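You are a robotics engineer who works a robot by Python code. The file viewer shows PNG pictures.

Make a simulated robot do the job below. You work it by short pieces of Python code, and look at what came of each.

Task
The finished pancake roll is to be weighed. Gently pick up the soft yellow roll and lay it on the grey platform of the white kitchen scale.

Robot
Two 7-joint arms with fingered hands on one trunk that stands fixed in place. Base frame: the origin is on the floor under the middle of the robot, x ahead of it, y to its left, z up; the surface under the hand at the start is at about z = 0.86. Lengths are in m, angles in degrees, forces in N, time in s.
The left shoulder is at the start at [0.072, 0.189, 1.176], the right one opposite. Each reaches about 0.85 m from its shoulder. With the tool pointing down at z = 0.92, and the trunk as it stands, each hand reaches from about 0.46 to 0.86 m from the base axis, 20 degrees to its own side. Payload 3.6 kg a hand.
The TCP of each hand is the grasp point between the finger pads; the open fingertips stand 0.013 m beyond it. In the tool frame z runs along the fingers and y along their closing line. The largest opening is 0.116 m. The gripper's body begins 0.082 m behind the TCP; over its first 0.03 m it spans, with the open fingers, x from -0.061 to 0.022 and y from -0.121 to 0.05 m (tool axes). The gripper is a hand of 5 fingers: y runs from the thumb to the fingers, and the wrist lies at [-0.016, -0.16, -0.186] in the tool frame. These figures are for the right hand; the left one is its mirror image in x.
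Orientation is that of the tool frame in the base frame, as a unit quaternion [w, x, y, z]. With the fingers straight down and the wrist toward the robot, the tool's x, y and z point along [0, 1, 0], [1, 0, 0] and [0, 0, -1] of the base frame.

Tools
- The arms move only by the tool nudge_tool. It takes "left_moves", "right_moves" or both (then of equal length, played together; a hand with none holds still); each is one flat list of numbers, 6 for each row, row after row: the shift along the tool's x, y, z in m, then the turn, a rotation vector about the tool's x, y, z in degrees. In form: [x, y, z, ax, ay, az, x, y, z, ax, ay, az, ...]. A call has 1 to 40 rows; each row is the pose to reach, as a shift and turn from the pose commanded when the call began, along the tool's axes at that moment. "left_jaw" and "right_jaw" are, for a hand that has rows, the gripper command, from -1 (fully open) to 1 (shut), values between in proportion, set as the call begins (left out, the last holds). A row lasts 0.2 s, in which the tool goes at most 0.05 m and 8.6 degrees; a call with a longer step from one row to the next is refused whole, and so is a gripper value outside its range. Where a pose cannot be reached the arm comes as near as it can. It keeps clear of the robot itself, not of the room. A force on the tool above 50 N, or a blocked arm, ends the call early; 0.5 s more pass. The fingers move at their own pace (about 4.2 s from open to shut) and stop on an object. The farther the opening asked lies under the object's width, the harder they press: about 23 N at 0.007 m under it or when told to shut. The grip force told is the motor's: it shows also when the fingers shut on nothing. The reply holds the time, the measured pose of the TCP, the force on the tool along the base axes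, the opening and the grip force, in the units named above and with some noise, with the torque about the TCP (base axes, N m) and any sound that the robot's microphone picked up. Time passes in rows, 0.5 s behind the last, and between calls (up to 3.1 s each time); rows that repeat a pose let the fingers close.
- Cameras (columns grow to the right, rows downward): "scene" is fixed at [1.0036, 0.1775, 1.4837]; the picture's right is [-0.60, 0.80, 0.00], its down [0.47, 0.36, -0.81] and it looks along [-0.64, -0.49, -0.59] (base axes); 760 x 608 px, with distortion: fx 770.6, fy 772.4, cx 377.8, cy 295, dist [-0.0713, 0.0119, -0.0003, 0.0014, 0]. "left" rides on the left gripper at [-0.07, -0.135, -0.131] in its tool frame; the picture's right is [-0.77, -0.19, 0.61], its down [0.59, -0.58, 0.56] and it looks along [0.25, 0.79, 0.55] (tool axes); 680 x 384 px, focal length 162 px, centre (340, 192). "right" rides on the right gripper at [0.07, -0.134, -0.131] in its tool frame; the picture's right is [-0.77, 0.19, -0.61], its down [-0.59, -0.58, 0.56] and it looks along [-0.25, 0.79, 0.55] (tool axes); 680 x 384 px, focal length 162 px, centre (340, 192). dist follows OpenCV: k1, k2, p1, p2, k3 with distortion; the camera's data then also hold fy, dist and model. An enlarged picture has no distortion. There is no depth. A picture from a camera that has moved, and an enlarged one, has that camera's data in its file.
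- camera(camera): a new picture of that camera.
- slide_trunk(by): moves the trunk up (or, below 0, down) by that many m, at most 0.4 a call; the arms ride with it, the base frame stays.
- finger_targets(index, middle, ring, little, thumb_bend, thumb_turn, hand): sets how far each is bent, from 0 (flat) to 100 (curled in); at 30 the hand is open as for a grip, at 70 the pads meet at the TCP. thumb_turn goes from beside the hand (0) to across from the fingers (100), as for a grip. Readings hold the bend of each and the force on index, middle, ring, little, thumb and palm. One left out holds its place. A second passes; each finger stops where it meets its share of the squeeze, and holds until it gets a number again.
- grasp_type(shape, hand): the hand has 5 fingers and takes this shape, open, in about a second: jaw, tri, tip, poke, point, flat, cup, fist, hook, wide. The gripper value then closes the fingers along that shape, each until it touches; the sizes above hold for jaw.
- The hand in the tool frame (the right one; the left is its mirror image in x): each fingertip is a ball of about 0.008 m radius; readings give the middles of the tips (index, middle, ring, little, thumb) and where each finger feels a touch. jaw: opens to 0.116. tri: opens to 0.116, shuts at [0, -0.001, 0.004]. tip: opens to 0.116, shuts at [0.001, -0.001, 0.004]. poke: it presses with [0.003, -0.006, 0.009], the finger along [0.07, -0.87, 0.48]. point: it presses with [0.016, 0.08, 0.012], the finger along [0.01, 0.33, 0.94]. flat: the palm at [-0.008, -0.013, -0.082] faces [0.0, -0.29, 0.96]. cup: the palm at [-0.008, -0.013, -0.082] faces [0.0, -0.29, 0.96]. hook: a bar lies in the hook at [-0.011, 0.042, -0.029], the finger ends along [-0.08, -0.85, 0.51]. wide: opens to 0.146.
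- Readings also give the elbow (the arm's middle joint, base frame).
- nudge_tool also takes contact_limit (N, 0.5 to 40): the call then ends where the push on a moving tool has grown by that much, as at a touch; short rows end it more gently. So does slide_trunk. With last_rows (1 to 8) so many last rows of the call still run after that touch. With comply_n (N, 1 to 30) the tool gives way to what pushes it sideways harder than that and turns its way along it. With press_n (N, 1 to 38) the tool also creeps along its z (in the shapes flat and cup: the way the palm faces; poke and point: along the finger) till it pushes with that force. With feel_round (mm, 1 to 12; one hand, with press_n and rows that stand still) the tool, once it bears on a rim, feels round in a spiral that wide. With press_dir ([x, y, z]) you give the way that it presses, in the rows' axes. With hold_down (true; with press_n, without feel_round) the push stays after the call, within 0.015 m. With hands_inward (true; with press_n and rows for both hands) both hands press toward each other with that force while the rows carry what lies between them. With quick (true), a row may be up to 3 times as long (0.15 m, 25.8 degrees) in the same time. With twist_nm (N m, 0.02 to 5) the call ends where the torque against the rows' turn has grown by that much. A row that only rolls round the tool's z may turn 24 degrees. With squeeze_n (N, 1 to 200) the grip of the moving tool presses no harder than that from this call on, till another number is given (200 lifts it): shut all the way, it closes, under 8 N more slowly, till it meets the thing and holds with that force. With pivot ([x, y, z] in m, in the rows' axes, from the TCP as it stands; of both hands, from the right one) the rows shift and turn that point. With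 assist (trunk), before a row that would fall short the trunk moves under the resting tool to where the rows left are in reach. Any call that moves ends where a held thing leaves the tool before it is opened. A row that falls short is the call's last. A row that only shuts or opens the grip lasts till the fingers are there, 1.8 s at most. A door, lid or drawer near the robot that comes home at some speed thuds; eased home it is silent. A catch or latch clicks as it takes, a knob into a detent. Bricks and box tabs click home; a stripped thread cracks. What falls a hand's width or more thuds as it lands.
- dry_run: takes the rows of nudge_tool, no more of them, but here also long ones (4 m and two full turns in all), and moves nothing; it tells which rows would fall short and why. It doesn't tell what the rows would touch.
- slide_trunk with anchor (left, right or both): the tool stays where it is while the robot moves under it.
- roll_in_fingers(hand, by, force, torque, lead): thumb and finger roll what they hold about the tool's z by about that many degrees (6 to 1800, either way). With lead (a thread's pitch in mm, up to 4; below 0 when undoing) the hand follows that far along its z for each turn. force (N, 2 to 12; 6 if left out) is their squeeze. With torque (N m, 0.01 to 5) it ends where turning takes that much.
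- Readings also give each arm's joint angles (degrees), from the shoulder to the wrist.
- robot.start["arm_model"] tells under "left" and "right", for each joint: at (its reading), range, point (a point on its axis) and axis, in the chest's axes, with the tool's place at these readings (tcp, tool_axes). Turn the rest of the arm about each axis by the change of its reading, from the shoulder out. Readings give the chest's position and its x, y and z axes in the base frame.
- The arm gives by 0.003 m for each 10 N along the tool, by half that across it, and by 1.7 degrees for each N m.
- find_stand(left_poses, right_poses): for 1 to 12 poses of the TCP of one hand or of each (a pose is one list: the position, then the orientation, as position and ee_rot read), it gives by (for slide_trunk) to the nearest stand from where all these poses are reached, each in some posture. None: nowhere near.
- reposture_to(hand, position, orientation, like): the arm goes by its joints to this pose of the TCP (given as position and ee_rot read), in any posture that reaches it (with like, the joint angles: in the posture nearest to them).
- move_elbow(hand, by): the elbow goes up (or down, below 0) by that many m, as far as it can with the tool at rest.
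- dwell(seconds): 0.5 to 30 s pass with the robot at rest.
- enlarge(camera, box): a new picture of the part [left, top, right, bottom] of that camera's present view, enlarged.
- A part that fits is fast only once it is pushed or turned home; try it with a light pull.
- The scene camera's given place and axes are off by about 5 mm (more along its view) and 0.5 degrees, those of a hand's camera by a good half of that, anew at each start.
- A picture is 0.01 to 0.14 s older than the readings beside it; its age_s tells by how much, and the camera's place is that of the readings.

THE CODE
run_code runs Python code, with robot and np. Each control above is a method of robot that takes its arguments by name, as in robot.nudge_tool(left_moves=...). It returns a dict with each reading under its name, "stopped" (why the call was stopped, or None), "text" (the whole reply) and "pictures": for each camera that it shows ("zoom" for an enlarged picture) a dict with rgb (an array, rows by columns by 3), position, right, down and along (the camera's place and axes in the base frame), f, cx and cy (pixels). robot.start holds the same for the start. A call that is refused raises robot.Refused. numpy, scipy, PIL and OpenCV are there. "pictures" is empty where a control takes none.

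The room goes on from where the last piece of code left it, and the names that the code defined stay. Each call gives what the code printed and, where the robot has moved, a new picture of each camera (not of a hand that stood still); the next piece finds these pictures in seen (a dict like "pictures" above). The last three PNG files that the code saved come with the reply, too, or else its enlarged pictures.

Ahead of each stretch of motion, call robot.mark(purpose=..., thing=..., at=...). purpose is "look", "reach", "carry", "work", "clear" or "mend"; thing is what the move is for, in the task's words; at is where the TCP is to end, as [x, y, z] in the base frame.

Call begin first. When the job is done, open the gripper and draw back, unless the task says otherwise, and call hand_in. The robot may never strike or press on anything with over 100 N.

Request:
begin()

```text
The code runs in /workdir/runs/start0.
time: 0.0
left_position: [0.5827, -0.0205, 1.1213]
left_ee_rot: [0.0, 0.707, 0.707, 0.0]
left_contact_force: [0.4, 0.0, 0.0]
left_ft_torque: [-0.02, -0.04, -0.01]
left_grip_width: 0.1161
left_finger_force: 0.2
left_shape: jaw
left_bend: [30.0, 30.0, 30.0, 30.0, 30.0, 98.0]
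left_finger forces: [0.0, 0.0, 0.0, 0.1, 0.0, 0.1]
left_fingertips: [[-0.0088, 0.0665, 0.0056], [0.0099, 0.0663, 0.0055], [0.0282, 0.0659, -0.0001], [0.0446, 0.0654, -0.0202], [0.0001, -0.0673, 0.0042]]
left_joint angles: [70.6, -16.2, 4.1, 102.7, -25.9, -114.9, 7.3]
left_elbow: [0.3131, 0.0432, 1.0405]
right_position: [0.4125, -0.4325, 1.0681]
right_ee_rot: [0.0, 0.707, 0.708, 0.0]
right_contact_force: [-0.5, 0.1, -0.3]
right_ft_torque: [0.01, -0.01, 0.01]
right_grip_width: 0.1157
right_finger_force: 0.1
right_shape: jaw
right_bend: [30.0, 30.0, 30.0, 30.0, 30.0, 98.0]
right_finger forces: [0.0, 0.1, 0.0, 0.1, 0.0, 0.1]
right_fingertips: [[0.0091, 0.0664, 0.0047], [-0.0101, 0.0653, 0.0046], [-0.0283, 0.0655, -0.0003], [-0.0445, 0.0659, -0.0205], [-0.0003, -0.0664, 0.0038]]
right_joint angles: [-25.5, 76.6, 54.8, 122.0, 81.3, -69.0, 16.6]
right_elbow: [-0.0034, -0.4963, 1.1303]
trunk travel left (down, up): [-0.36, 0.402]
chest position: [0.0319, -0.0, 1.1675]
chest axes: [[0.9942, 0.0002, -0.1076], [-0.0002, 1.0, 0.0004], [0.1076, -0.0004, 0.9942]]
at 0 s; pictures: scene, right, left
```

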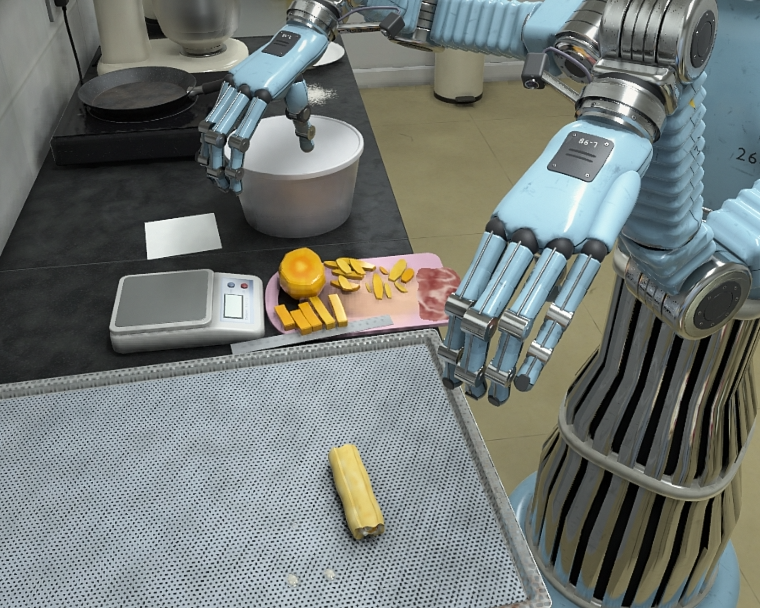

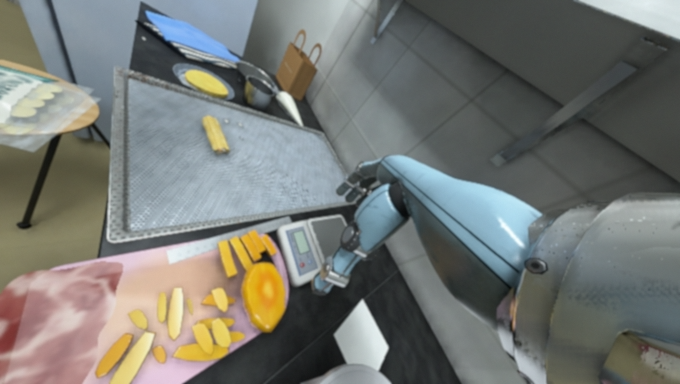

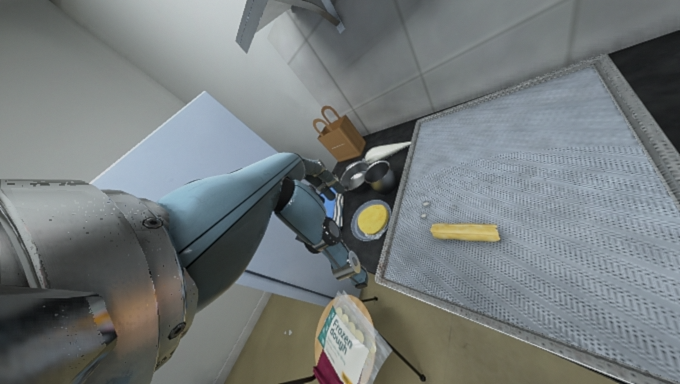

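```python
from PIL import Image
import cv2
S=robot.start
print(S.keys())
for k,p in S['pictures'].items():
    print(k,{a:b for a,b in p.items() if a!='rgb'})
print(S['arm_model'])
z1=robot.enlarge(camera='scene',box=[290,425,430,555])['pictures']['zoom']
z2=robot.enlarge(camera='scene',box=[90,230,290,380])['pictures']['zoom']
z3=robot.enlarge(camera='left',box=[415,200,515,265])['pictures']['zoom']
for z in (z1,z2,z3): print(z['rgb'].shape,{a:b for a,b in z.items() if a!='rgb'})
```

```text
dict_keys(['stopped', 'text', 'time', 'left_position', 'left_ee_rot', 'left_contact_force', 'left_ft_torque', 'left_grip_width', 'left_finger_force', 'left_shape', 'left_bend', 'left_finger forces', 'left_fingertips', 'left_joint angles', 'left_elbow', 'right_position', 'right_ee_rot', 'right_contact_force', 'right_ft_torque', 'right_grip_width', 'right_finger_force', 'right_shape', 'right_bend', 'right_finger forces', 'right_fingertips', 'right_joint angles', 'right_elbow', 'trunk travel left (down, up)', 'chest position', 'chest axes', 'pictures', 'arm_model'])
scene {'position': array([1.0036, 0.1775, 1.4837]), 'right': array([-0.6042,  0.7968,  0.    ]), 'down': array([ 0.4699,  0.3563, -0.8076]), 'along': array([-0.6435, -0.488 , -0.5897]), 'f': 770.6, 'cx': 377.8, 'cy': 295.0, 'fy': 772.4, 'dist': array([-0.0713,  0.0119, -0.0003,  0.0014,  0.    ]), 'model': 'radial', 'age_s': 0.135}
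right {'position': array([ 0.2775, -0.3641,  1.1999]), 'right': array([ 0.1893, -0.7698,  0.6096]), 'down': array([-0.5769, -0.5896, -0.5654]), 'along': array([ 0.7946, -0.2446, -0.5556]), 'f': 162.3, 'cx': 340.0, 'cy': 192.0, 'age_s': 0.135}
left {'position': array([ 0.4496, -0.0887,  1.2518]), 'right': array([-0.186 , -0.7696, -0.6109]), 'down': array([-0.5785,  0.5883, -0.5651]), 'along': array([ 0.7943,  0.2483, -0.5546]), 'f': 162.3, 'cx': 340.0, 'cy': 192.0, 'age_s': 0.138}
{'left': {'at': [70.61, -16.17, 4.08, 102.71, -25.87, -114.9, 7.26], 'range': [[-66.0, 170.0], [-23.0, 147.0], [-147.0, 147.0], [2.0, 144.0], [-164.0, 164.0], [-115.0, 115.0], [-172.0, 172.0]], 'point': [[0.0197, 0.1251, 0.0], [0.0386, 0.1892, 0.0129], [0.1124, 0.1476, -0.0271], [0.2952, 0.0444, -0.094], [0.3371, 0.0199, -0.0104], [0.3734, -0.0025, 0.1807], [0.418, -0.0025, 0.1485]], 'axis': [[0.0, -0.9555, -0.2951], [0.3317, -0.2784, 0.9014], [-0.788, 0.4436, 0.427], [-0.4938, -0.8695, -0.0079], [-0.1854, 0.1142, -0.976], [-0.0737, -0.992, -0.1021], [-0.8107, 0.0, 0.5854]], 'slides': [False, False, False, False, False, False, False], 'tcp': [0.5526, -0.0187, 0.0127], 'tool_axes': [[-0.0003, 1.0, -0.0003], [0.9942, 0.0003, 0.1074], [0.1074, -0.0003, -0.9942]]}, 'right': {'at': [-25.49, 76.57, 54.77, 122.04, 81.27, -69.01, 16.61], 'range': [[-66.0, 170.0], [-23.0, 147.0], [-147.0, 147.0], [2.0, 144.0], [-164.0, 164.0], [-115.0, 115.0], [-172.0, 172.0]], 'point': [[0.0197, -0.1241, 0.0002], [0.011, -0.1915, 0.002], [-0.0095, -0.2812, -0.0152], [-0.0334, -0.4987, -0.0412], [0.0489, -0.502, 0.0094], [0.2084, -0.4495, 0.1103], [0.2529, -0.4495, 0.0781]], 'axis': [[-0.0001, -0.9552, 0.2959], [-0.9028, 0.1274, 0.4108], [-0.2192, -0.9581, -0.1846], [-0.5239, -0.044, 0.8506], [0.814, 0.2683, 0.5152], [0.1684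, -0.9579, 0.2327], [0.8106, 0.0003, -0.5855]], 'slides': [False, False, False, False, False, False, False], 'tcp': [0.3875, -0.4333, -0.0578], 'tool_axes': [[-0.001, 1.0, -0.001], [0.9942, 0.0011, 0.1073], [0.1073, -0.0008, -0.9942]]}}
(607, 760, 3) {'position': array([1.0036, 0.1775, 1.4837]), 'right': array([-0.6042,  0.7968,  0.    ]), 'down': array([ 0.4699,  0.3563, -0.8076]), 'along': array([-0.6435, -0.488 , -0.5897]), 'f': 3544.5, 'cx': 463.2, 'cy': -598.2, 'age_s': 0.135}
(607, 760, 3) {'position': array([1.0036, 0.1775, 1.4837]), 'right': array([-0.6042,  0.7968,  0.    ]), 'down': array([ 0.4699,  0.3563, -0.8076]), 'along': array([-0.6435, -0.488 , -0.5897]), 'f': 2877.3, 'cx': 1088.2, 'cy': 265.3, 'age_s': 0.135}
(384, 680, 3) {'position': array([ 0.4496, -0.0887,  1.2518]), 'right': array([-0.186 , -0.7696, -0.6109]), 'down': array([-0.5785,  0.5883, -0.5651]), 'along': array([ 0.7943,  0.2483, -0.5546]), 'f': 959.1, 'cx': -398.5, 'cy': -47.3, 'age_s': 0.138}
at 0 s; pictures: 002_zoom.png, 003_zoom.png, 004_zoom.png
```

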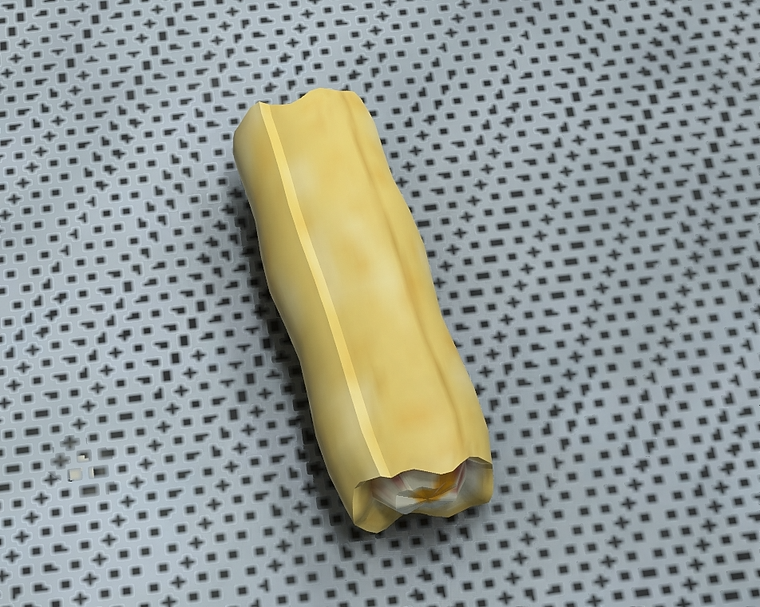

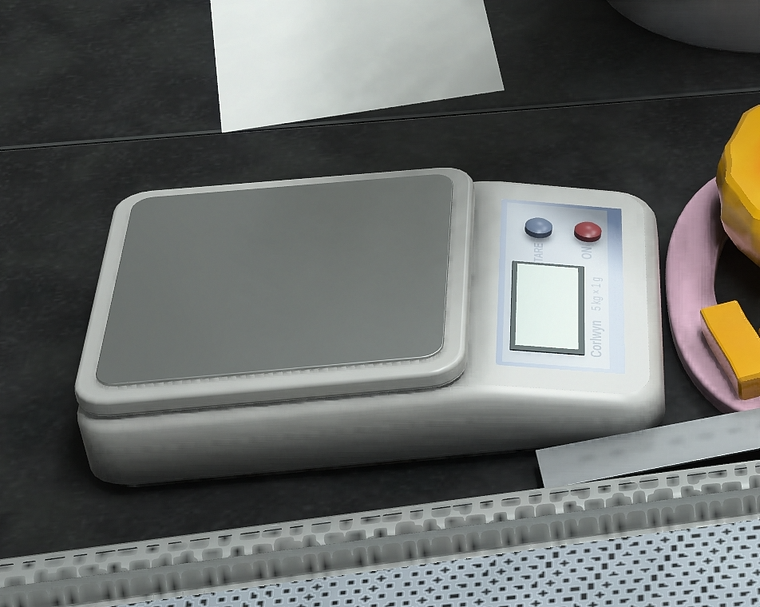

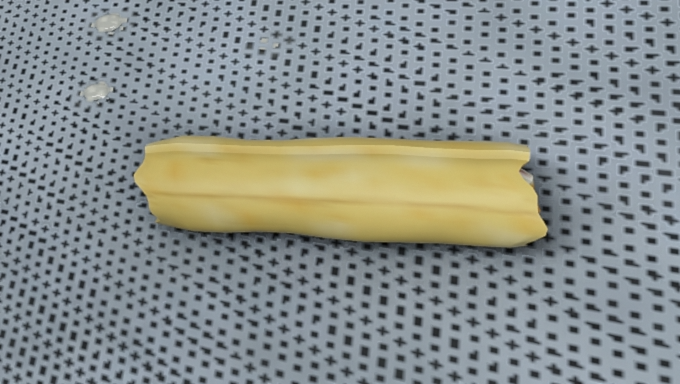

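```python
z4=robot.enlarge(camera='right',box=[260,200,380,295])['pictures']['zoom']
z5=robot.enlarge(camera='right',box=[170,100,270,170])['pictures']['zoom']
def ray(p,u,v):
    if 'dist' in p:
        K=np.array([[p['f'],0,p['cx']],[0,p['fy'],p['cy']],[0,0,1]])
        x,y=cv2.undistortPoints(np.array([[[u,v]]],float),K,np.array(p['dist']))[0,0]
    else:
        x=(u-p['cx'])/p['f'];y=(v-p['cy'])/p['f']
    d=np.array(p['along'])+x*np.array(p['right'])+y*np.array(p['down'])
    return np.array(p['position']),d/np.linalg.norm(d)
def onz(p,u,v,z):
    o,d=ray(p,u,v); return o+d*(z-o[2])/d[2]
def tri(*obs):
    A=np.zeros((3,3));b=np.zeros(3);R=[]
    for p,u,v in obs:
        o,d=ray(p,u,v);M=np.eye(3)-np.outer(d,d);A+=M;b+=M@o;R.append((M,o))
    x=np.linalg.solve(A,b)
    return x.round(4),[round(float(np.linalg.norm(M@(x-o))),4) for M,o in R]
def proj(p,X):
    d=np.array(X)-p['position'];x=d@p['right']/(d@p['along']);y=d@p['down']/(d@p['along'])
    if 'dist' in p:
        k1,k2,p1,p2,k3=p['dist'];r=x*x+y*y;s=1+k1*r+k2*r*r
        x,y=x*s+2*p1*x*y+p2*(r+2*x*x),y*s+p1*(r+2*y*y)+2*p2*x*y
    return np.array([p['cx']+p['f']*x,p['cy']+p.get('fy',p['f'])*y])
print('seam near',tri((z1,385,476),(z3,146,149)))
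print('seam far',tri((z1,264,103),(z3,529,155)))
print('crease near',tri((z1,467,459),(z3,145,194)))
print('crease far',tri((z1,345,91),(z3,539,213)))
```

```text
seam near (array([ 0.6541, -0.1107,  0.8848]), [0.0028, 0.0028])
seam far (array([ 0.5913, -0.1941,  0.8855]), [0.0023, 0.0023])
crease near (array([ 0.6401, -0.1003,  0.8838]), [0.0027, 0.0027])
crease far (array([ 0.5767, -0.1829,  0.8844]), [0.0027, 0.0027])
at 0 s; pictures: 005_zoom.png, 006_zoom.png
```

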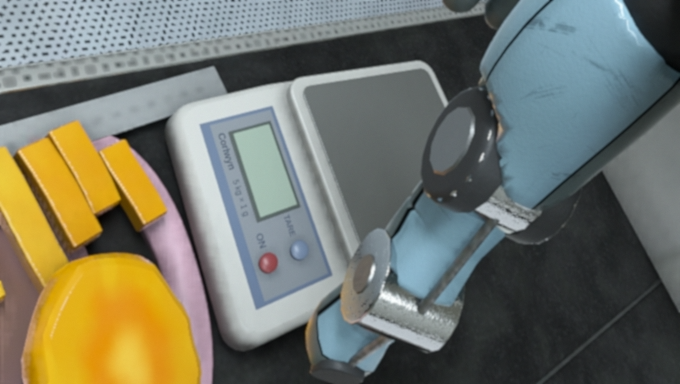

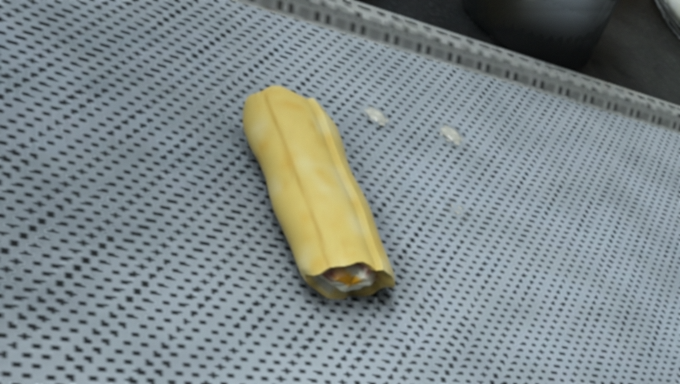

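```python
print('red',tri((z2,587,231),(z4,268,262)))
print('blue',tri((z2,538,227),(z4,299,249)))
print('lcd',tri((z2,585,355),(z4,229,131)),tri((z2,510,349),(z4,270,121)),tri((z2,585,266),(z4,258,222)),tri((z2,512,261),(z4,302,205)))
print('plat c1',tri((z2,438,353),(z4,306,89)))
print('plat c2',tri((z2,100,380),(z4,424,70)))
print('drop1',tri((S['pictures']['scene'],292,579),(z3,108,22),(z5,450,134)))
print('drop2',tri((S['pictures']['scene'],331,574),(z3,97,91),(z5,376,116)))
print('drop3',tri((z1,82,468),(z3,268,44),(z5,458,209)))
print('seam far',tri((z1,264,103),(z3,529,155),(z5,383,270)))
print('crease far',tri((z1,345,91),(z3,539,213),(z5,329,268)))
print('seam near',tri((z1,385,476),(z3,146,149),(z5,311,99)))
for zz in (0.89,0.895,0.90):
    C=np.array([onz(z2,u,v,zz) for u,v in [(133,198),(454,173),(442,356),(94,386)]])
    print(zz,C.round(4),C.mean(0),np.linalg.norm(C-np.roll(C,1,0),axis=1))
for nm,p,pts in [('scene',z1,[(234,150),(375,125),(270,290),(425,255),(315,430),(482,410)]),('left',z3,[(190,137),(190,231),(340,137),(340,240),(500,143),(500,247)]),('right',z5,[(244,120),(325,115),(270,195),(352,175),(300,270),(385,250)])]:
    print(nm,np.array([onz(p,u,v,0.874) for u,v in pts]).round(4))
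```

```text
red (array([ 0.4413, -0.4742,  0.8839]), [0.0006, 0.0006])
blue (array([ 0.4535, -0.4862,  0.8875]), [0.0005, 0.0005])
lcd (array([ 0.4929, -0.4242,  0.8835]), [0.0001, 0.0001]) (array([ 0.5098, -0.4417,  0.8881]), [0.0002, 0.0002]) (array([ 0.4566, -0.4605,  0.8836]), [0.0001, 0.0001]) (array([ 0.4746, -0.4778,  0.8888]), [0.0001, 0.0001])
plat c1 (array([ 0.5343, -0.4495,  0.8985]), [0.0007, 0.0007])
plat c2 (array([ 0.6108, -0.5253,  0.898 ]), [0.0008, 0.0008])
drop1 (array([ 0.7242, -0.1349,  0.8631]), [0.0016, 0.0033, 0.0018])
drop2 (array([ 0.6986, -0.1116,  0.8625]), [0.003, 0.004, 0.0011])
drop3 (array([ 0.6775, -0.1729,  0.8623]), [0.0021, 0.003, 0.001])
seam far (array([ 0.5907, -0.1947,  0.8837]), [0.0021, 0.0029, 0.0011])
crease far (array([ 0.5759, -0.1834,  0.8823]), [0.0023, 0.0035, 0.0015])
seam near (array([ 0.6535, -0.1105,  0.8842]), [0.0022, 0.0034, 0.0013])
0.89 [[ 0.5315 -0.6139  0.89  ]
 [ 0.4503 -0.5334  0.89  ]
 [ 0.5278 -0.4553  0.89  ]
 [ 0.6085 -0.535   0.89  ]] [ 0.52952248 -0.53439786  0.89      ] [0.11019476 0.11430944 0.10995001 0.11337581]
0.895 [[ 0.5355 -0.6072  0.895 ]
 [ 0.455  -0.5274  0.895 ]
 [ 0.5318 -0.45    0.895 ]
 [ 0.6118 -0.529   0.895 ]] [ 0.53351505 -0.52840242  0.895     ] [0.10926673 0.11334676 0.10902404 0.11242098]
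0.9 [[ 0.5394 -0.6005  0.9   ]
 [ 0.4596 -0.5214  0.9   ]
 [ 0.5358 -0.4447  0.9   ]
 [ 0.6151 -0.523   0.9   ]] [ 0.53750762 -0.52240699  0.9       ] [0.10833869 0.11238407 0.10809806 0.11146616]
scene [[ 0.5984 -0.1949  0.874 ]
 [ 0.5732 -0.1741  0.874 ]
 [ 0.6243 -0.1628  0.874 ]
 [ 0.5962 -0.1419  0.874 ]
 [ 0.647  -0.1318  0.874 ]
 [ 0.6219 -0.1071  0.874 ]]
left [[ 0.6567 -0.1291  0.874 ]
 [ 0.6266 -0.1071  0.874 ]
 [ 0.6295 -0.1658  0.874 ]
 [ 0.6007 -0.1419  0.874 ]
 [ 0.6037 -0.1972  0.874 ]
 [ 0.5782 -0.1736  0.874 ]]
right [[ 0.6254 -0.1034  0.874 ]
 [ 0.6605 -0.1118  0.874 ]
 [ 0.5969 -0.1399  0.874 ]
 [ 0.6373 -0.1441  0.874 ]
 [ 0.5716 -0.1746  0.874 ]
 [ 0.6096 -0.1822  0.874 ]]
at 0 s; pictures: none, as the robot has not moved
```

```python
from scipy.spatial.transform import Rotation as Rot, Slerp
def q2R(q): return Rot.from_quat([q[1],q[2],q[3],q[0]])
def R2q(R): q=R.as_quat(); return [q[3],q[0],q[1],q[2]]
R0=Rot.from_matrix(np.array([[0,1,0],[1,0,0],[0,0,-1]]).T)
def ori(yaw,lean=0,pitch=0):
    return Rot.from_euler('z',yaw,degrees=True)*R0*Rot.from_euler('x',pitch,degrees=True)*Rot.from_euler('y',lean,degrees=True)
def rows(p0,Rs,poses):
    out=[]
    for p,R in poses:
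        out+=list(Rs.inv().apply(np.array(p)-p0))+list((Rs.inv()*R).as_rotvec(degrees=True))
    return [float(x) for x in out]
sc=S['pictures']['scene']
w1,w2=onz(sc,0,257,0.86),onz(sc,98,52,0.86);print('wall',w1,w2)
n=np.cross(w2-w1,[0,0,1]);n/=np.linalg.norm(n)
for uv in [(497,162),(372,42)]:
    o,d=ray(S['pictures']['right'],*uv);print('bracket foot',o+d*((w1-o)@n)/(d@n))
print('mango',tri((sc,301,262),(S['pictures']['right'],264,289)))
print('tub',onz(sc,300,237,0.86))
print('tray corner',tri((sc,437,331),(S['pictures']['right'],108,242)))
print(ori(-37,8).as_matrix())
pR=np.array(S['right_position']);RR=q2R(S['right_ee_rot'])
pL=np.array(S['left_position']);RL=q2R(S['left_ee_rot'])
for lean in (0,8):
  for yaw2 in (0,-45,-90):
    P=[([0.615,-0.146,0.94],ori(-37,lean)),([0.615,-0.146,0.88],ori(-37,lean)),([0.615,-0.146,0.95],ori(-37,lean)),([0.536,-0.524,0.96],ori(yaw2,lean)),([0.536,-0.524,0.915],ori(yaw2,lean))]
    print(lean,yaw2,robot.dry_run(right_moves=rows(pR,RR,P))['text'])
```

```text
wall [ 0.58918419 -0.84918205  0.86      ] [-0.07054763 -1.51091715  0.86      ]
bracket foot [ 0.71705078 -0.72092719  1.25608386]
bracket foot [ 1.16957135 -0.26703254  1.25684651]
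mango (array([ 0.3712, -0.4276,  0.9024]), [0.0044, 0.0044])
tub [ 0.27525034 -0.52447248  0.86      ]
tray corner (array([ 0.349 , -0.2246,  0.8688]), [0.0001, 0.0001])
[[ 0.5959582   0.79863551  0.08375646]
 [ 0.79086324 -0.60181502  0.11114858]
 [ 0.1391731   0.         -0.99026807]]
0 0 every row is in reach
right fingertips at the last pose, as now bent (base frame): [[0.601, -0.516, 0.91], [0.601, -0.535, 0.91], [0.601, -0.553, 0.915], [0.601, -0.569, 0.935], [0.468, -0.525, 0.911]]
0 -45 every row is in reach
right fingertips at the last pose, as now bent (base frame): [[0.588, -0.566, 0.91], [0.575, -0.579, 0.91], [0.562, -0.592, 0.915], [0.551, -0.603, 0.935], [0.488, -0.478, 0.911]]
0 -90 every row is in reach
right fingertips at the last pose, as now bent (base frame): [[0.544, -0.591, 0.91], [0.525, -0.591, 0.91], [0.507, -0.591, 0.915], [0.491, -0.591, 0.935], [0.535, -0.458, 0.911]]
8 0 every row is in reach
right fingertips at the last pose, as now bent (base frame): [[0.601, -0.516, 0.911], [0.601, -0.535, 0.909], [0.601, -0.553, 0.911], [0.601, -0.572, 0.929], [0.468, -0.525, 0.911]]
8 -45 every row is in reach
right fingertips at the last pose, as now bent (base frame): [[0.588, -0.565, 0.911], [0.575, -0.579, 0.909], [0.562, -0.592, 0.911], [0.549, -0.605, 0.929], [0.488, -0.478, 0.911]]
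8 -90 every row is in reach
right fingertips at the last pose, as now bent (base frame): [[0.545, -0.591, 0.911], [0.526, -0.591, 0.909], [0.507, -0.591, 0.911], [0.489, -0.591, 0.929], [0.536, -0.458, 0.911]]
at 0 s; pictures: scene
```

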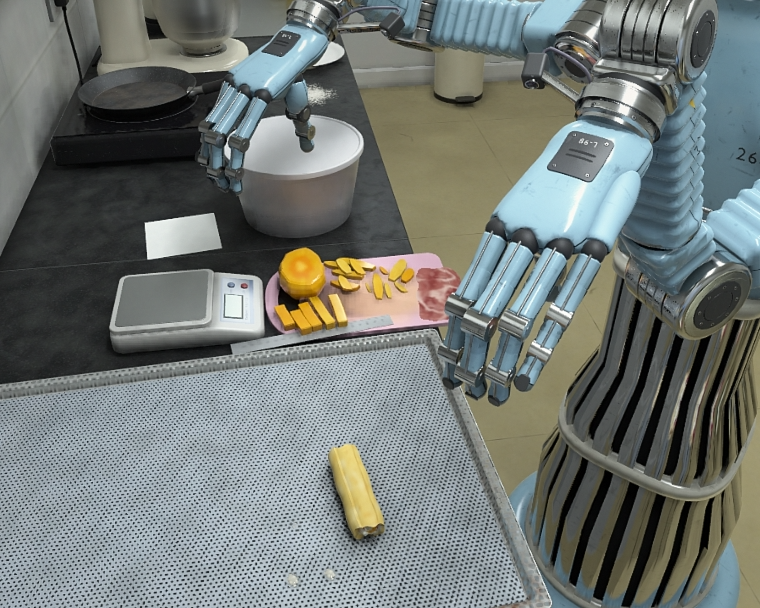

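```python
for zz in (0.96,0.99,1.02,1.06):
    P=[([0.615,-0.146,0.92],ori(-37,8)),([0.615,-0.146,zz],ori(-37,8))]
    print(zz,robot.dry_run(right_moves=rows(pR,RR,P))['text'].split('\n')[0])
lp={'thumbtip':[0,-0.067,0.004],'thumbmid':[0,-0.08,-0.04],'thumbbase':[0,-0.08,-0.09],'wrist':[0.016,-0.16,-0.186],'cam':[-0.07,-0.135,-0.131],'index':[-0.009,0.066,0.005]}
rp={'wrist':[-0.016,-0.16,-0.186],'cuff':[-0.016,-0.09,-0.135],'back':[0.02,-0.03,-0.11],'cam':[0.07,-0.134,-0.131]}
for zz in (0.88,0.92,0.95):
    R=ori(-37,8);p=np.array([0.615,-0.146,zz])
    for a,x in rp.items():
        X=p+R.apply(x)
        print(zz,a,X.round(3),{b:round(float(np.linalg.norm(X-pL-RL.apply(y))),3) for b,y in lp.items()})
for d in ([0,0.10,0],[0.0,0.12,0.0],[0.01,0.12,0.0]):
    print(d,robot.dry_run(left_moves=rows(pL,RL,[(pL+d,RL)]))['text'].split('\n')[0])
```

```text
0.96 every row is in reach
0.99 every row is in reach
1.02 every row is in reach
1.06 right hand would fall short: row 2 (row 2: the arm would meet the other arm; short by 0.029 m and 0.0 degrees; the last pose is in reach with the trunk moved by 0.05 m; with assist the robot looks for a place from which the rows are in reach)
0.88 wrist [ 0.462 -0.083  1.062] {'thumbtip': 0.099, 'thumbmid': 0.124, 'thumbbase': 0.167, 'wrist': 0.261, 'cam': 0.191, 'index': 0.202}
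0.88 cuff [ 0.522 -0.119  1.011] {'thumbtip': 0.145, 'thumbmid': 0.181, 'thumbbase': 0.224, 'wrist': 0.333, 'cam': 0.254, 'index': 0.187}
0.88 back [ 0.594 -0.124  0.992] {'thumbtip': 0.181, 'thumbmid': 0.219, 'thumbbase': 0.259, 'wrist': 0.378, 'cam': 0.301, 'index': 0.166}
0.88 cam [ 0.539 -0.025  1.019] {'thumbtip': 0.101, 'thumbmid': 0.146, 'thumbbase': 0.195, 'wrist': 0.311, 'cam': 0.259, 'index': 0.147}
0.92 wrist [ 0.462 -0.083  1.102] {'thumbtip': 0.084, 'thumbmid': 0.095, 'thumbbase': 0.132, 'wrist': 0.223, 'cam': 0.151, 'index': 0.195}
0.92 cuff [ 0.522 -0.119  1.051] {'thumbtip': 0.119, 'thumbmid': 0.149, 'thumbbase': 0.189, 'wrist': 0.298, 'cam': 0.216, 'index': 0.168}
0.92 back [ 0.594 -0.124  1.032] {'thumbtip': 0.156, 'thumbmid': 0.189, 'thumbbase': 0.227, 'wrist': 0.346, 'cam': 0.267, 'index': 0.138}
0.92 cam [ 0.539 -0.025  1.059] {'thumbtip': 0.062, 'thumbmid': 0.108, 'thumbbase': 0.156, 'wrist': 0.274, 'cam': 0.223, 'index': 0.124}
0.95 wrist [ 0.462 -0.083  1.132] {'thumbtip': 0.084, 'thumbmid': 0.08, 'thumbbase': 0.109, 'wrist': 0.196, 'cam': 0.121, 'index': 0.195}
0.95 cuff [ 0.522 -0.119  1.081] {'thumbtip': 0.105, 'thumbmid': 0.129, 'thumbbase': 0.164, 'wrist': 0.272, 'cam': 0.189, 'index': 0.159}
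0.95 back [ 0.594 -0.124  1.062] {'thumbtip': 0.141, 'thumbmid': 0.17, 'thumbbase': 0.204, 'wrist': 0.322, 'cam': 0.242, 'index': 0.122}
0.95 cam [ 0.539 -0.025  1.089] {'thumbtip': 0.036, 'thumbmid': 0.08, 'thumbbase': 0.127, 'wrist': 0.248, 'cam': 0.198, 'index': 0.113}
[0, 0.1, 0] every row is in reach
[0.0, 0.12, 0.0] every row is in reach
[0.01, 0.12, 0.0] every row is in reach
at 0 s; pictures: scene
```

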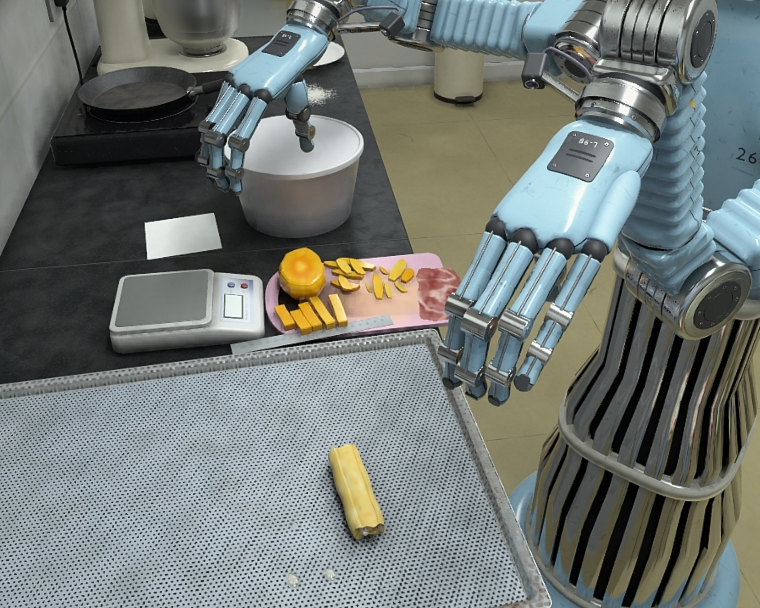

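```python
def ease(n): 
    t=np.arange(1,n+1)/n; return t*t*(3-2*t)
def bez(P,s):
    P=[np.array(p,float) for p in P]
    while len(P)>1: P=[a+(b-a)*s for a,b in zip(P[:-1],P[1:])]
    return P[0]
def slerp(Ra,Rb,s): return Ra*Rot.from_rotvec((Ra.inv()*Rb).as_rotvec()*s)
def show(r,h='right'):
    print('stopped',r['stopped'])
    print('\n'.join(l for l in r['text'].split('\n') if not l.startswith('left' if h=='right' else 'right')))
Rg=ori(-37,8)
pre=np.array([0.616,-0.145,0.925])
ss=ease(13)
PR=[(bez([pR,[0.54,-0.26,1.02],pre],s),slerp(RR,Rg,s)) for s in ss]
PL=[(pL+np.array([0,0.10,0])*s,RL) for s in ss]
print(np.linalg.norm(np.diff([p for p,_ in PR],axis=0),axis=1).max())
d=robot.dry_run(right_moves=rows(pR,RR,PR),left_moves=rows(pL,RL,PL));print(d['text'])
if 'every row' in d['text']:
    robot.mark(purpose='reach',thing='soft yellow pancake roll',at=[float(x) for x in pre])
    r=robot.nudge_tool(right_moves=rows(pR,RR,PR),left_moves=rows(pL,RL,PL),right_jaw=-0.1)
    show(r);print(r['left_position'],r['left_contact_force'])
```

```text
0.0441490290941607
every row is in reach
left fingertips at the last pose, as now bent (base frame): [[0.649, 0.072, 1.116], [0.649, 0.091, 1.116], [0.649, 0.109, 1.121], [0.649, 0.125, 1.141], [0.516, 0.081, 1.117]]
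right fingertips at the last pose, as now bent (base frame): [[0.674, -0.178, 0.921], [0.662, -0.193, 0.919], [0.651, -0.208, 0.921], [0.64, -0.223, 0.939], [0.562, -0.106, 0.921]]
stopped None
time: 3.6
right_position: [0.6156, -0.1461, 0.9256]
right_ee_rot: [-0.029, 0.892, 0.447, 0.061]
right_contact_force: [0.0, -0.5, 1.1]
right_ft_torque: [-0.01, -0.02, 0.01]
right_grip_width: 0.0631
right_finger_force: 0.0
right_shape: jaw
right_bend: [48.0, 48.0, 48.0, 48.0, 48.0, 100.0]
right_finger forces: [0.0, 0.0, 0.1, 0.1, 0.0, 0.0]
right_fingertips: [[0.009, 0.0397, 0.0051], [-0.0102, 0.0387, 0.0043], [-0.0273, 0.041, 0.0005], [-0.0429, 0.0429, -0.0163], [0.0007, -0.0407, 0.0052]]
right_joint angles: [58.5, 40.3, -46.9, 105.4, 17.1, -103.6, 92.5]
right_elbow: [0.3226, -0.3268, 1.0455]
right joints allow a turn about the tool's z of: [70.0, -70.0]
trunk travel left (down, up): [-0.36, 0.402]
chest position: [0.032, 0.0004, 1.1679]
chest axes: [[0.9942, -0.0001, -0.1075], [0.0001, 1.0, 0.0001], [0.1075, -0.0001, 0.9942]]
[0.5842, 0.0811, 1.1199] [-0.5, 0.3, -0.2]
at 4 s; pictures: scene, right, left
```

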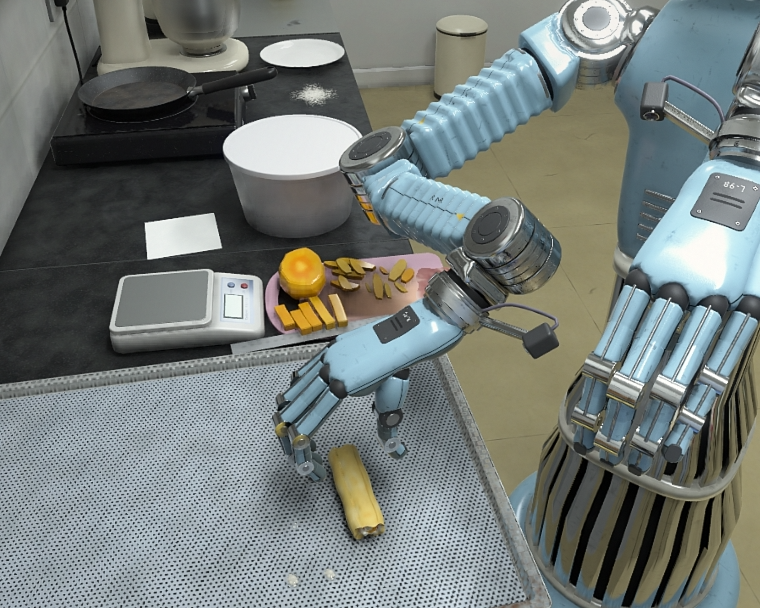

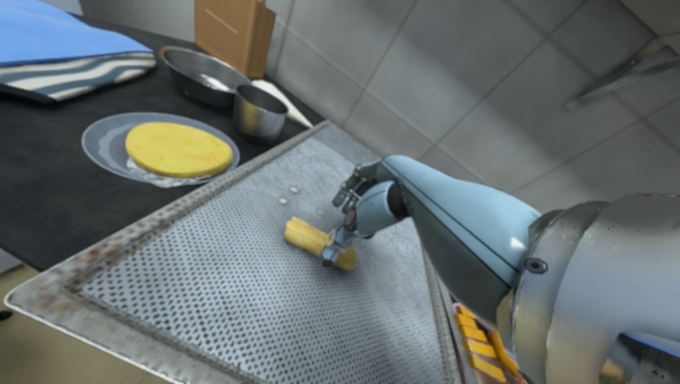

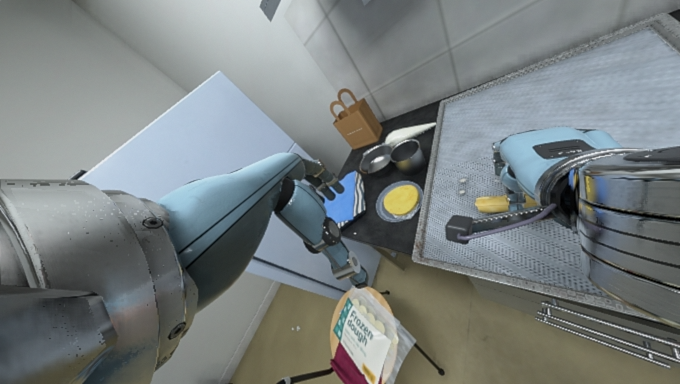

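```python
z6=robot.enlarge(camera='right',box=[255,178,405,278])['pictures']['zoom']
z7=robot.enlarge(camera='scene',box=[255,395,435,545])['pictures']['zoom']
p=np.array(r['right_position']);R=q2R(r['right_ee_rot'])
tips=p+R.apply(r['right_fingertips']);print(tips.round(4))
print([proj(z6,t).round() for t in tips]);print([proj(z7,t).round() for t in tips])
```

```text
[[ 0.6532 -0.1622  0.9219]
 [ 0.6409 -0.1769  0.9201]
 [ 0.6323 -0.1923  0.9215]
 [ 0.6232 -0.2076  0.9361]
 [ 0.5838 -0.1206  0.9204]]
[array([363.,  88.]), array([403., 119.]), array([445., 135.]), array([506., 132.]), array([324., 291.])]
[array([262., 316.]), array([250., 261.]), array([225., 206.]), array([200., 115.]), array([579., 224.])]
at 4 s; pictures: 025_zoom.png, 026_zoom.png
```

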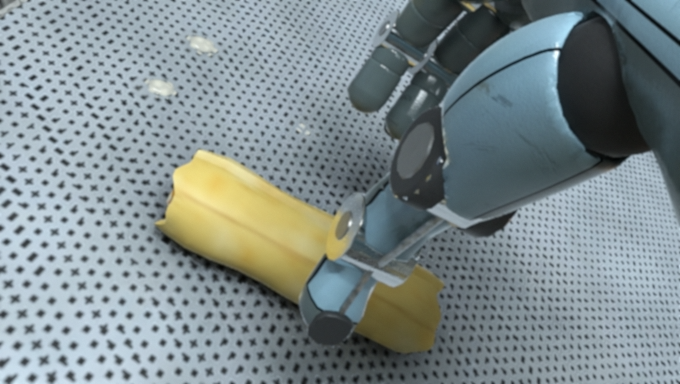

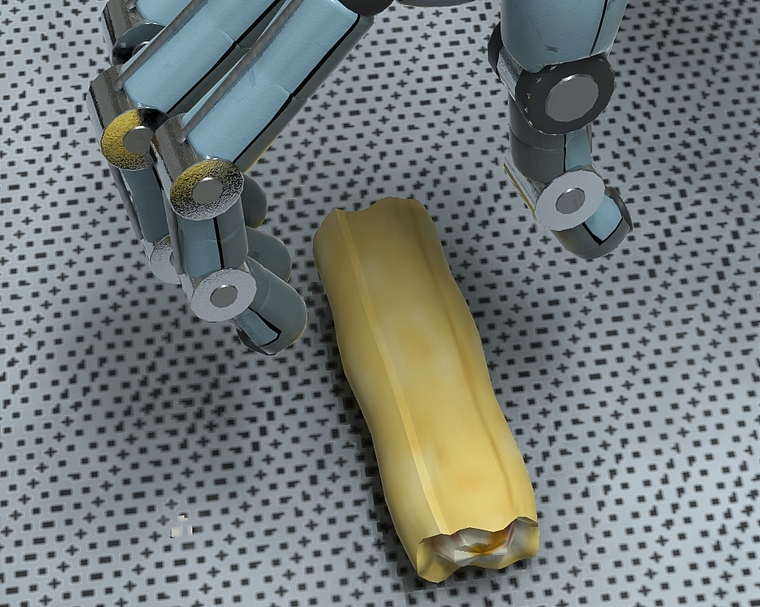

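```python
def corr(z):
    z=dict(z);z['position']=z['position']-0.003*z['right'];return z
z1c,z2c,z7c=corr(z1),corr(z2),corr(z7)
print('drop1',tri((corr(sc),292,579),(z3,108,22),(z6,201,45)))
print('drop2',tri((corr(sc),331,574),(z3,97,91),(z6,160,88)))
print('drop3',tri((z1c,82,468),(z3,268,44),(z6,302,128)))
print('crease near',tri((z1c,467,459),(z3,145,194),(z6,174,190)))
print('seam near',tri((z1c,385,476),(z3,146,149),(z6,196,154)))
ax=np.array([np.cos(np.radians(53)),np.sin(np.radians(53)),0]);ac=np.array([ax[1],-ax[0],0])
c0=np.array([0.6145,-0.151,0.874])
for nm,p_,pts in [('scene',z1c,[(234,150),(375,125),(270,290),(425,255),(315,430),(482,410),(425,497)]),('left',z3,[(190,137),(190,231),(340,137),(340,240),(500,143),(500,247)]),('right',z6,[(215,153),(185,248),(320,211),(270,288),(430,270),(395,351)])]:
    X=np.array([onz(p_,u,v,0.874) for u,v in pts])-c0
    print(nm,np.c_[X@ax,X@ac].round(4).tolist())
print('plat',tri((z2c,438,353),(z4,306,89)),tri((z2c,100,380),(z4,424,70)))
C=np.array([onz(z2c,u,v,0.898) for u,v in [(133,198),(454,173),(442,356),(94,386)]]);print(C,C.mean(0))
```

```text
drop1 (array([ 0.7257, -0.1369,  0.8615]), [0.0007, 0.0019, 0.0013])
drop2 (array([ 0.6997, -0.1134,  0.8611]), [0.002, 0.0025, 0.0011])
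drop3 (array([ 0.6786, -0.1749,  0.8611]), [0.0011, 0.0016, 0.001])
crease near (array([ 0.6404, -0.1019,  0.8819]), [0.001, 0.0019, 0.0013])
seam near (array([ 0.6543, -0.1124,  0.8824]), [0.0011, 0.0023, 0.0016])
scene [[-0.0456, 0.0164], [-0.0441, -0.0162], [-0.0044, 0.0178], [-0.0046, -0.0171], [0.0341, 0.0173], [0.0387, -0.0177], [0.0564, -0.0004]]
left [[0.0429, 0.0205], [0.0424, -0.0168], [-0.0027, 0.0209], [-0.001, -0.0165], [-0.0434, 0.0192], [-0.0399, -0.0154]]
right [[0.0481, 0.0179], [0.0412, -0.0221], [0.0016, 0.0176], [0.0095, -0.021], [-0.0501, 0.018], [-0.041, -0.0206]]
plat (array([ 0.5358, -0.4508,  0.898 ]), [0.0005, 0.0005]) (array([ 0.6124, -0.5267,  0.8975]), [0.0019, 0.0019])
[[ 0.53966232 -0.60559133  0.898     ]
 [ 0.45959865 -0.52617667  0.898     ]
 [ 0.5360273  -0.4492087   0.898     ]
 [ 0.6156045  -0.52780554  0.898     ]] [ 0.53772319 -0.52719556  0.898     ]
at 4 s; pictures: none, as the robot has not moved
```

```python
g=np.array([0.6175,-0.1462,0.8757])
robot.mark(purpose='reach',thing='soft yellow pancake roll',at=[float(x) for x in g])
r=robot.nudge_tool(right_moves=rows(pre,Rg,[(pre+(g-pre)*s,Rg) for s in (0.25,0.5,0.75,0.93,1.0)]),contact_limit=4)
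show(r)
if r['stopped'] is None:
    r=robot.nudge_tool(right_moves=[0]*6,right_jaw=1,squeeze_n=2.5)
    show(r)
z=robot.enlarge(camera='scene',box=[265,420,445,570])
z=robot.enlarge(camera='right',box=[255,160,405,260])
```

```text
stopped None
time: 6.2
right_position: [0.6174, -0.1473, 0.8766]
right_ee_rot: [-0.028, 0.893, 0.444, 0.062]
right_contact_force: [0.0, -0.2, 2.0]
right_ft_torque: [-0.04, 0.0, -0.01]
right_grip_width: 0.063
right_finger_force: 0.1
right_shape: jaw
right_bend: [48.0, 49.0, 48.0, 48.0, 48.0, 100.0]
right_finger forces: [0.0, 1.4, 0.0, 0.1, 0.0, 0.1]
right_fingertips: [[0.009, 0.0397, 0.0051], [-0.0102, 0.0387, 0.0043], [-0.0273, 0.041, 0.0005], [-0.0429, 0.0429, -0.0163], [0.0007, -0.0407, 0.0052]]
right_touch: [-, [-0.0138, 0.0364, 0.0132], -, -, -]
right_joint angles: [54.4, 38.4, -49.5, 101.7, 12.5, -98.6, 94.5]
right_elbow: [0.3097, -0.3257, 1.0198]
right joints allow a turn about the tool's z of: [70.0, -70.0]
trunk travel left (down, up): [-0.36, 0.402]
chest position: [0.0318, 0.0004, 1.1679]
chest axes: [[0.9942, 0.0, -0.1073], [0.0, 1.0, 0.0001], [0.1073, -0.0001, 0.9942]]
stopped None
time: 9.7
right_position: [0.6173, -0.1472, 0.8763]
right_ee_rot: [-0.03, 0.894, 0.443, 0.061]
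right_contact_force: [-0.8, 0.6, 0.4]
right_mean force: [0.03, -0.09, 1.21]
right_ft_torque: [-0.02, 0.02, -0.01]
right_grip_width: 0.0077
right_finger_force: 2.4
right_shape: jaw
right_bend: [70.0, 70.0, 72.0, 72.0, 64.0, 100.0]
right_finger forces: [0.0, 0.1, 0.0, 0.0, 1.2, 0.0]
right_fingertips: [[0.0094, 0.0064, 0.0054], [-0.0094, 0.0065, 0.0041], [-0.0274, 0.0013, 0.0001], [-0.0439, 0.0041, -0.0166], [-0.0003, -0.0187, 0.005]]
right_touch: [-, -, -, -, [-0.0072, -0.0218, 0.0143]]
right_joint angles: [54.4, 38.4, -49.4, 101.7, 12.6, -98.6, 94.5]
right_elbow: [0.3097, -0.3257, 1.0198]
right joints allow a turn about the tool's z of: [70.0, -70.0]
trunk travel left (down, up): [-0.36, 0.402]
chest position: [0.0319, 0.0004, 1.1678]
chest axes: [[0.9942, 0.0001, -0.1074], [-0.0001, 1.0, 0.0001], [0.1074, -0.0001, 0.9942]]
at 10 s; pictures: scene, right, 029_zoom.png, 030_zoom.png
```

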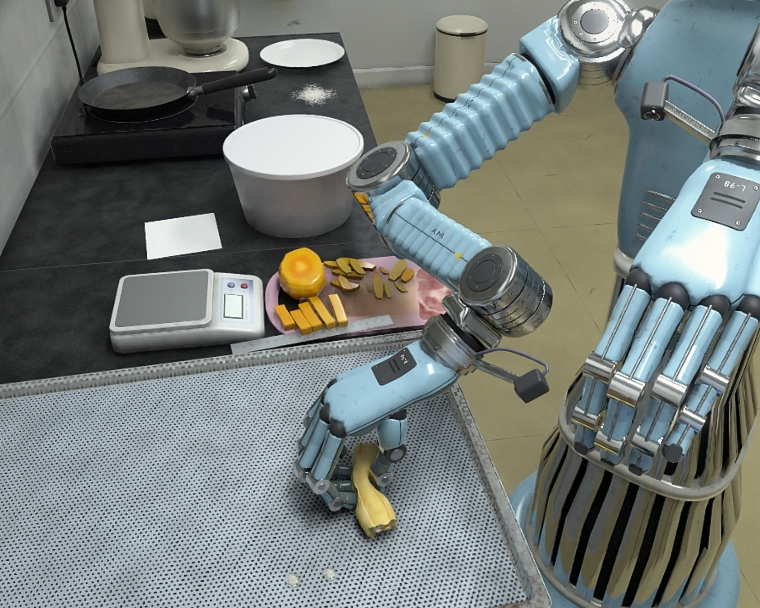

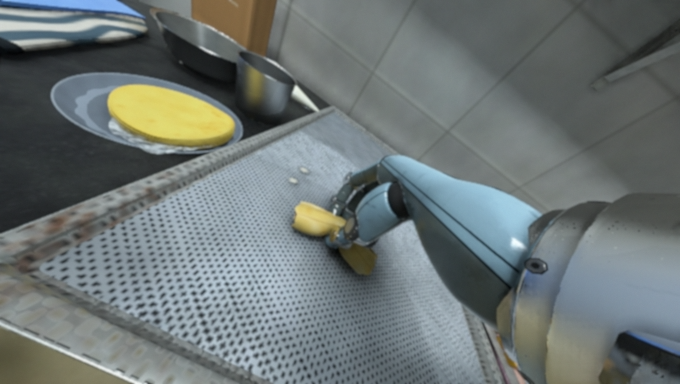

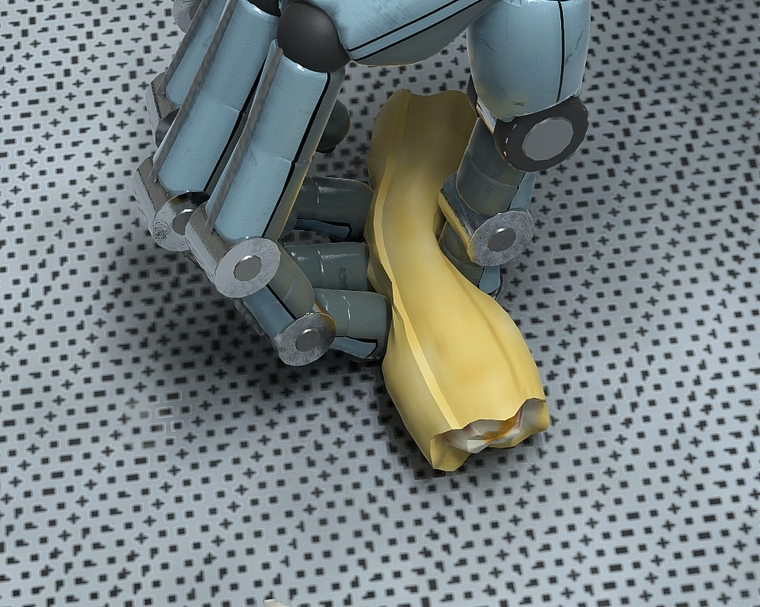

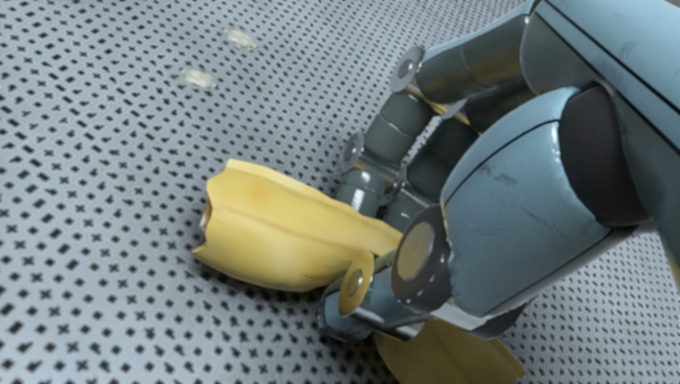

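```python
up=g+np.array([0,-0.002,0.022])
robot.mark(purpose='carry',thing='soft yellow pancake roll',at=[float(x) for x in up])
r=robot.nudge_tool(right_moves=rows(g,Rg,[(g+(up-g)*s,Rg) for s in (0.04,0.12,0.3,0.55,0.8,1.0)]),right_jaw=0.66)
show(r)
z8=robot.enlarge(camera='scene',box=[265,410,445,560])['pictures']['zoom']
z9=robot.enlarge(camera='right',box=[255,180,415,290])['pictures']['zoom']
```

```text
stopped None
time: 11.8
right_position: [0.617, -0.1492, 0.8978]
right_ee_rot: [-0.03, 0.894, 0.444, 0.062]
right_contact_force: [0.5, -0.4, 0.8]
right_ft_torque: [0.0, 0.05, 0.03]
right_grip_width: 0.017
right_finger_force: 0.1
right_shape: jaw
right_bend: [63.0, 63.0, 63.0, 63.0, 65.0, 100.0]
right_finger forces: [0.0, 0.0, 0.1, 0.0, 0.0, 0.0]
right_fingertips: [[0.0074, 0.0177, 0.0039], [-0.0086, 0.018, 0.0045], [-0.0275, 0.0174, 0.0005], [-0.0437, 0.0208, -0.0168], [0.0001, -0.0177, 0.004]]
right_joint angles: [56.4, 39.7, -48.7, 103.4, 14.9, -100.6, 94.0]
right_elbow: [0.3148, -0.3277, 1.0318]
right joints allow a turn about the tool's z of: [70.0, -70.0]
trunk travel left (down, up): [-0.36, 0.402]
chest position: [0.032, 0.0002, 1.1676]
chest axes: [[0.9942, 0.0, -0.1076], [0.0, 1.0, 0.0003], [0.1076, -0.0003, 0.9942]]
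at 12 s; pictures: scene, right, 033_zoom.png, 034_zoom.png
```

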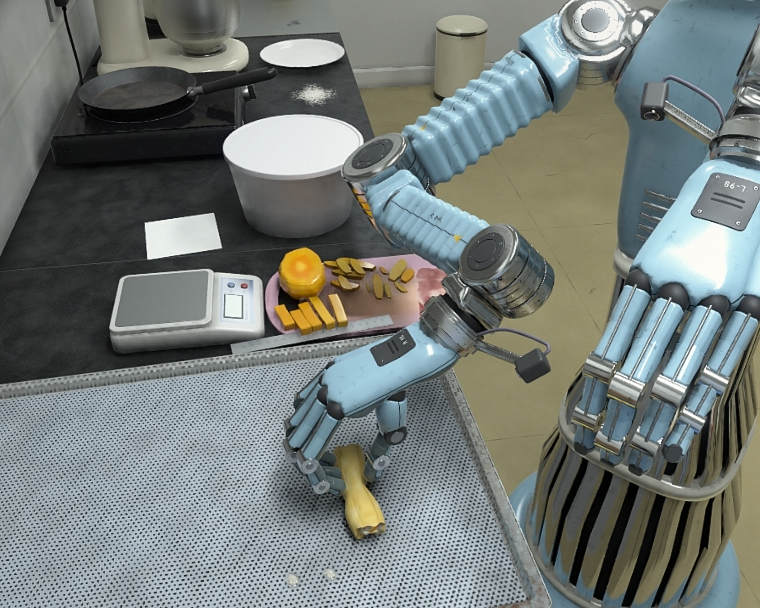

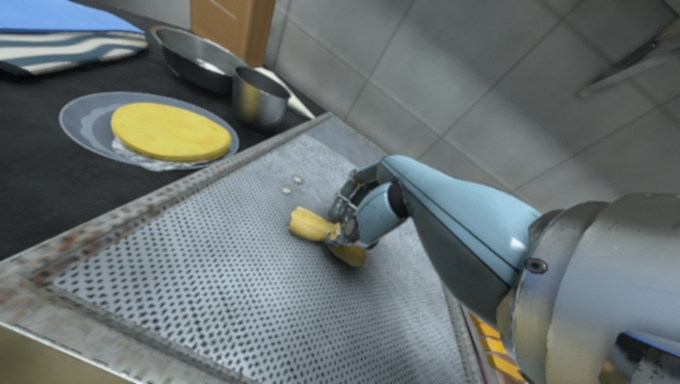

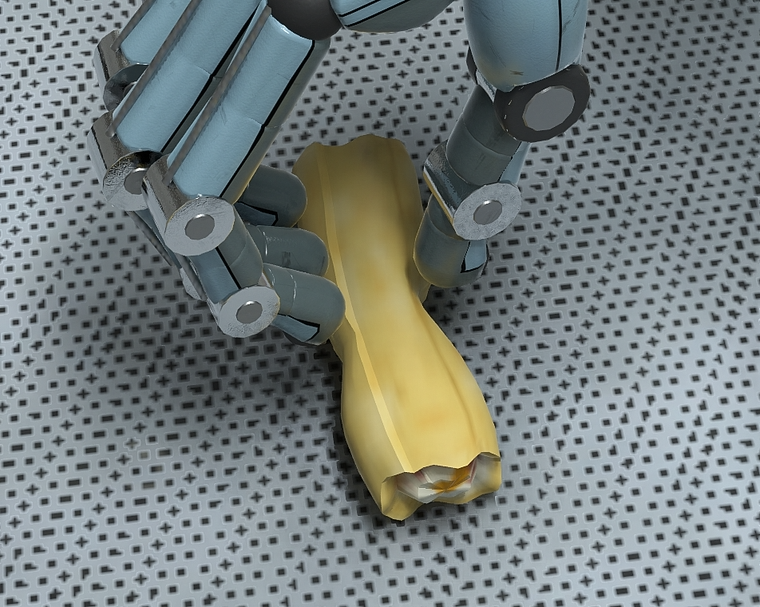

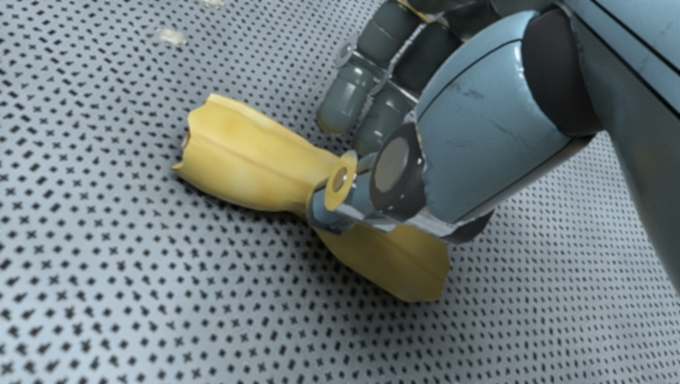

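```python
r=robot.dwell(seconds=2)
show(r)
z10=robot.enlarge(camera='scene',box=[265,410,445,560])['pictures']['zoom']
z11=robot.enlarge(camera='right',box=[255,180,415,290])['pictures']['zoom']
z12=robot.enlarge(camera='left',box=[450,160,560,240])['pictures']['zoom']
```

```text
stopped None
time: 13.8
right_position: [0.6171, -0.1488, 0.8975]
right_ee_rot: [-0.029, 0.893, 0.445, 0.061]
right_contact_force: [-0.1, 1.2, 0.0]
right_mean force: [0.08, -0.07, -0.03]
right_ft_torque: [0.02, 0.01, 0.01]
right_grip_width: 0.0171
right_finger_force: 0.0
right_shape: jaw
right_bend: [63.0, 63.0, 63.0, 63.0, 65.0, 100.0]
right_finger forces: [0.1, 0.0, 0.0, 0.0, 0.0, 0.0]
right_fingertips: [[0.0074, 0.0177, 0.0039], [-0.0086, 0.018, 0.0045], [-0.0275, 0.0174, 0.0005], [-0.0437, 0.0208, -0.0168], [0.0001, -0.0177, 0.004]]
right_joint angles: [56.4, 39.6, -48.7, 103.3, 14.9, -100.6, 94.0]
right_elbow: [0.3145, -0.3279, 1.0332]
trunk travel left (down, up): [-0.36, 0.402]
chest position: [0.032, 0.0003, 1.1676]
chest axes: [[0.9942, 0.0, -0.1076], [0.0, 1.0, 0.0002], [0.1076, -0.0002, 0.9942]]
at 14 s; pictures: scene, 037_zoom.png, 038_zoom.png, 039_zoom.png
```

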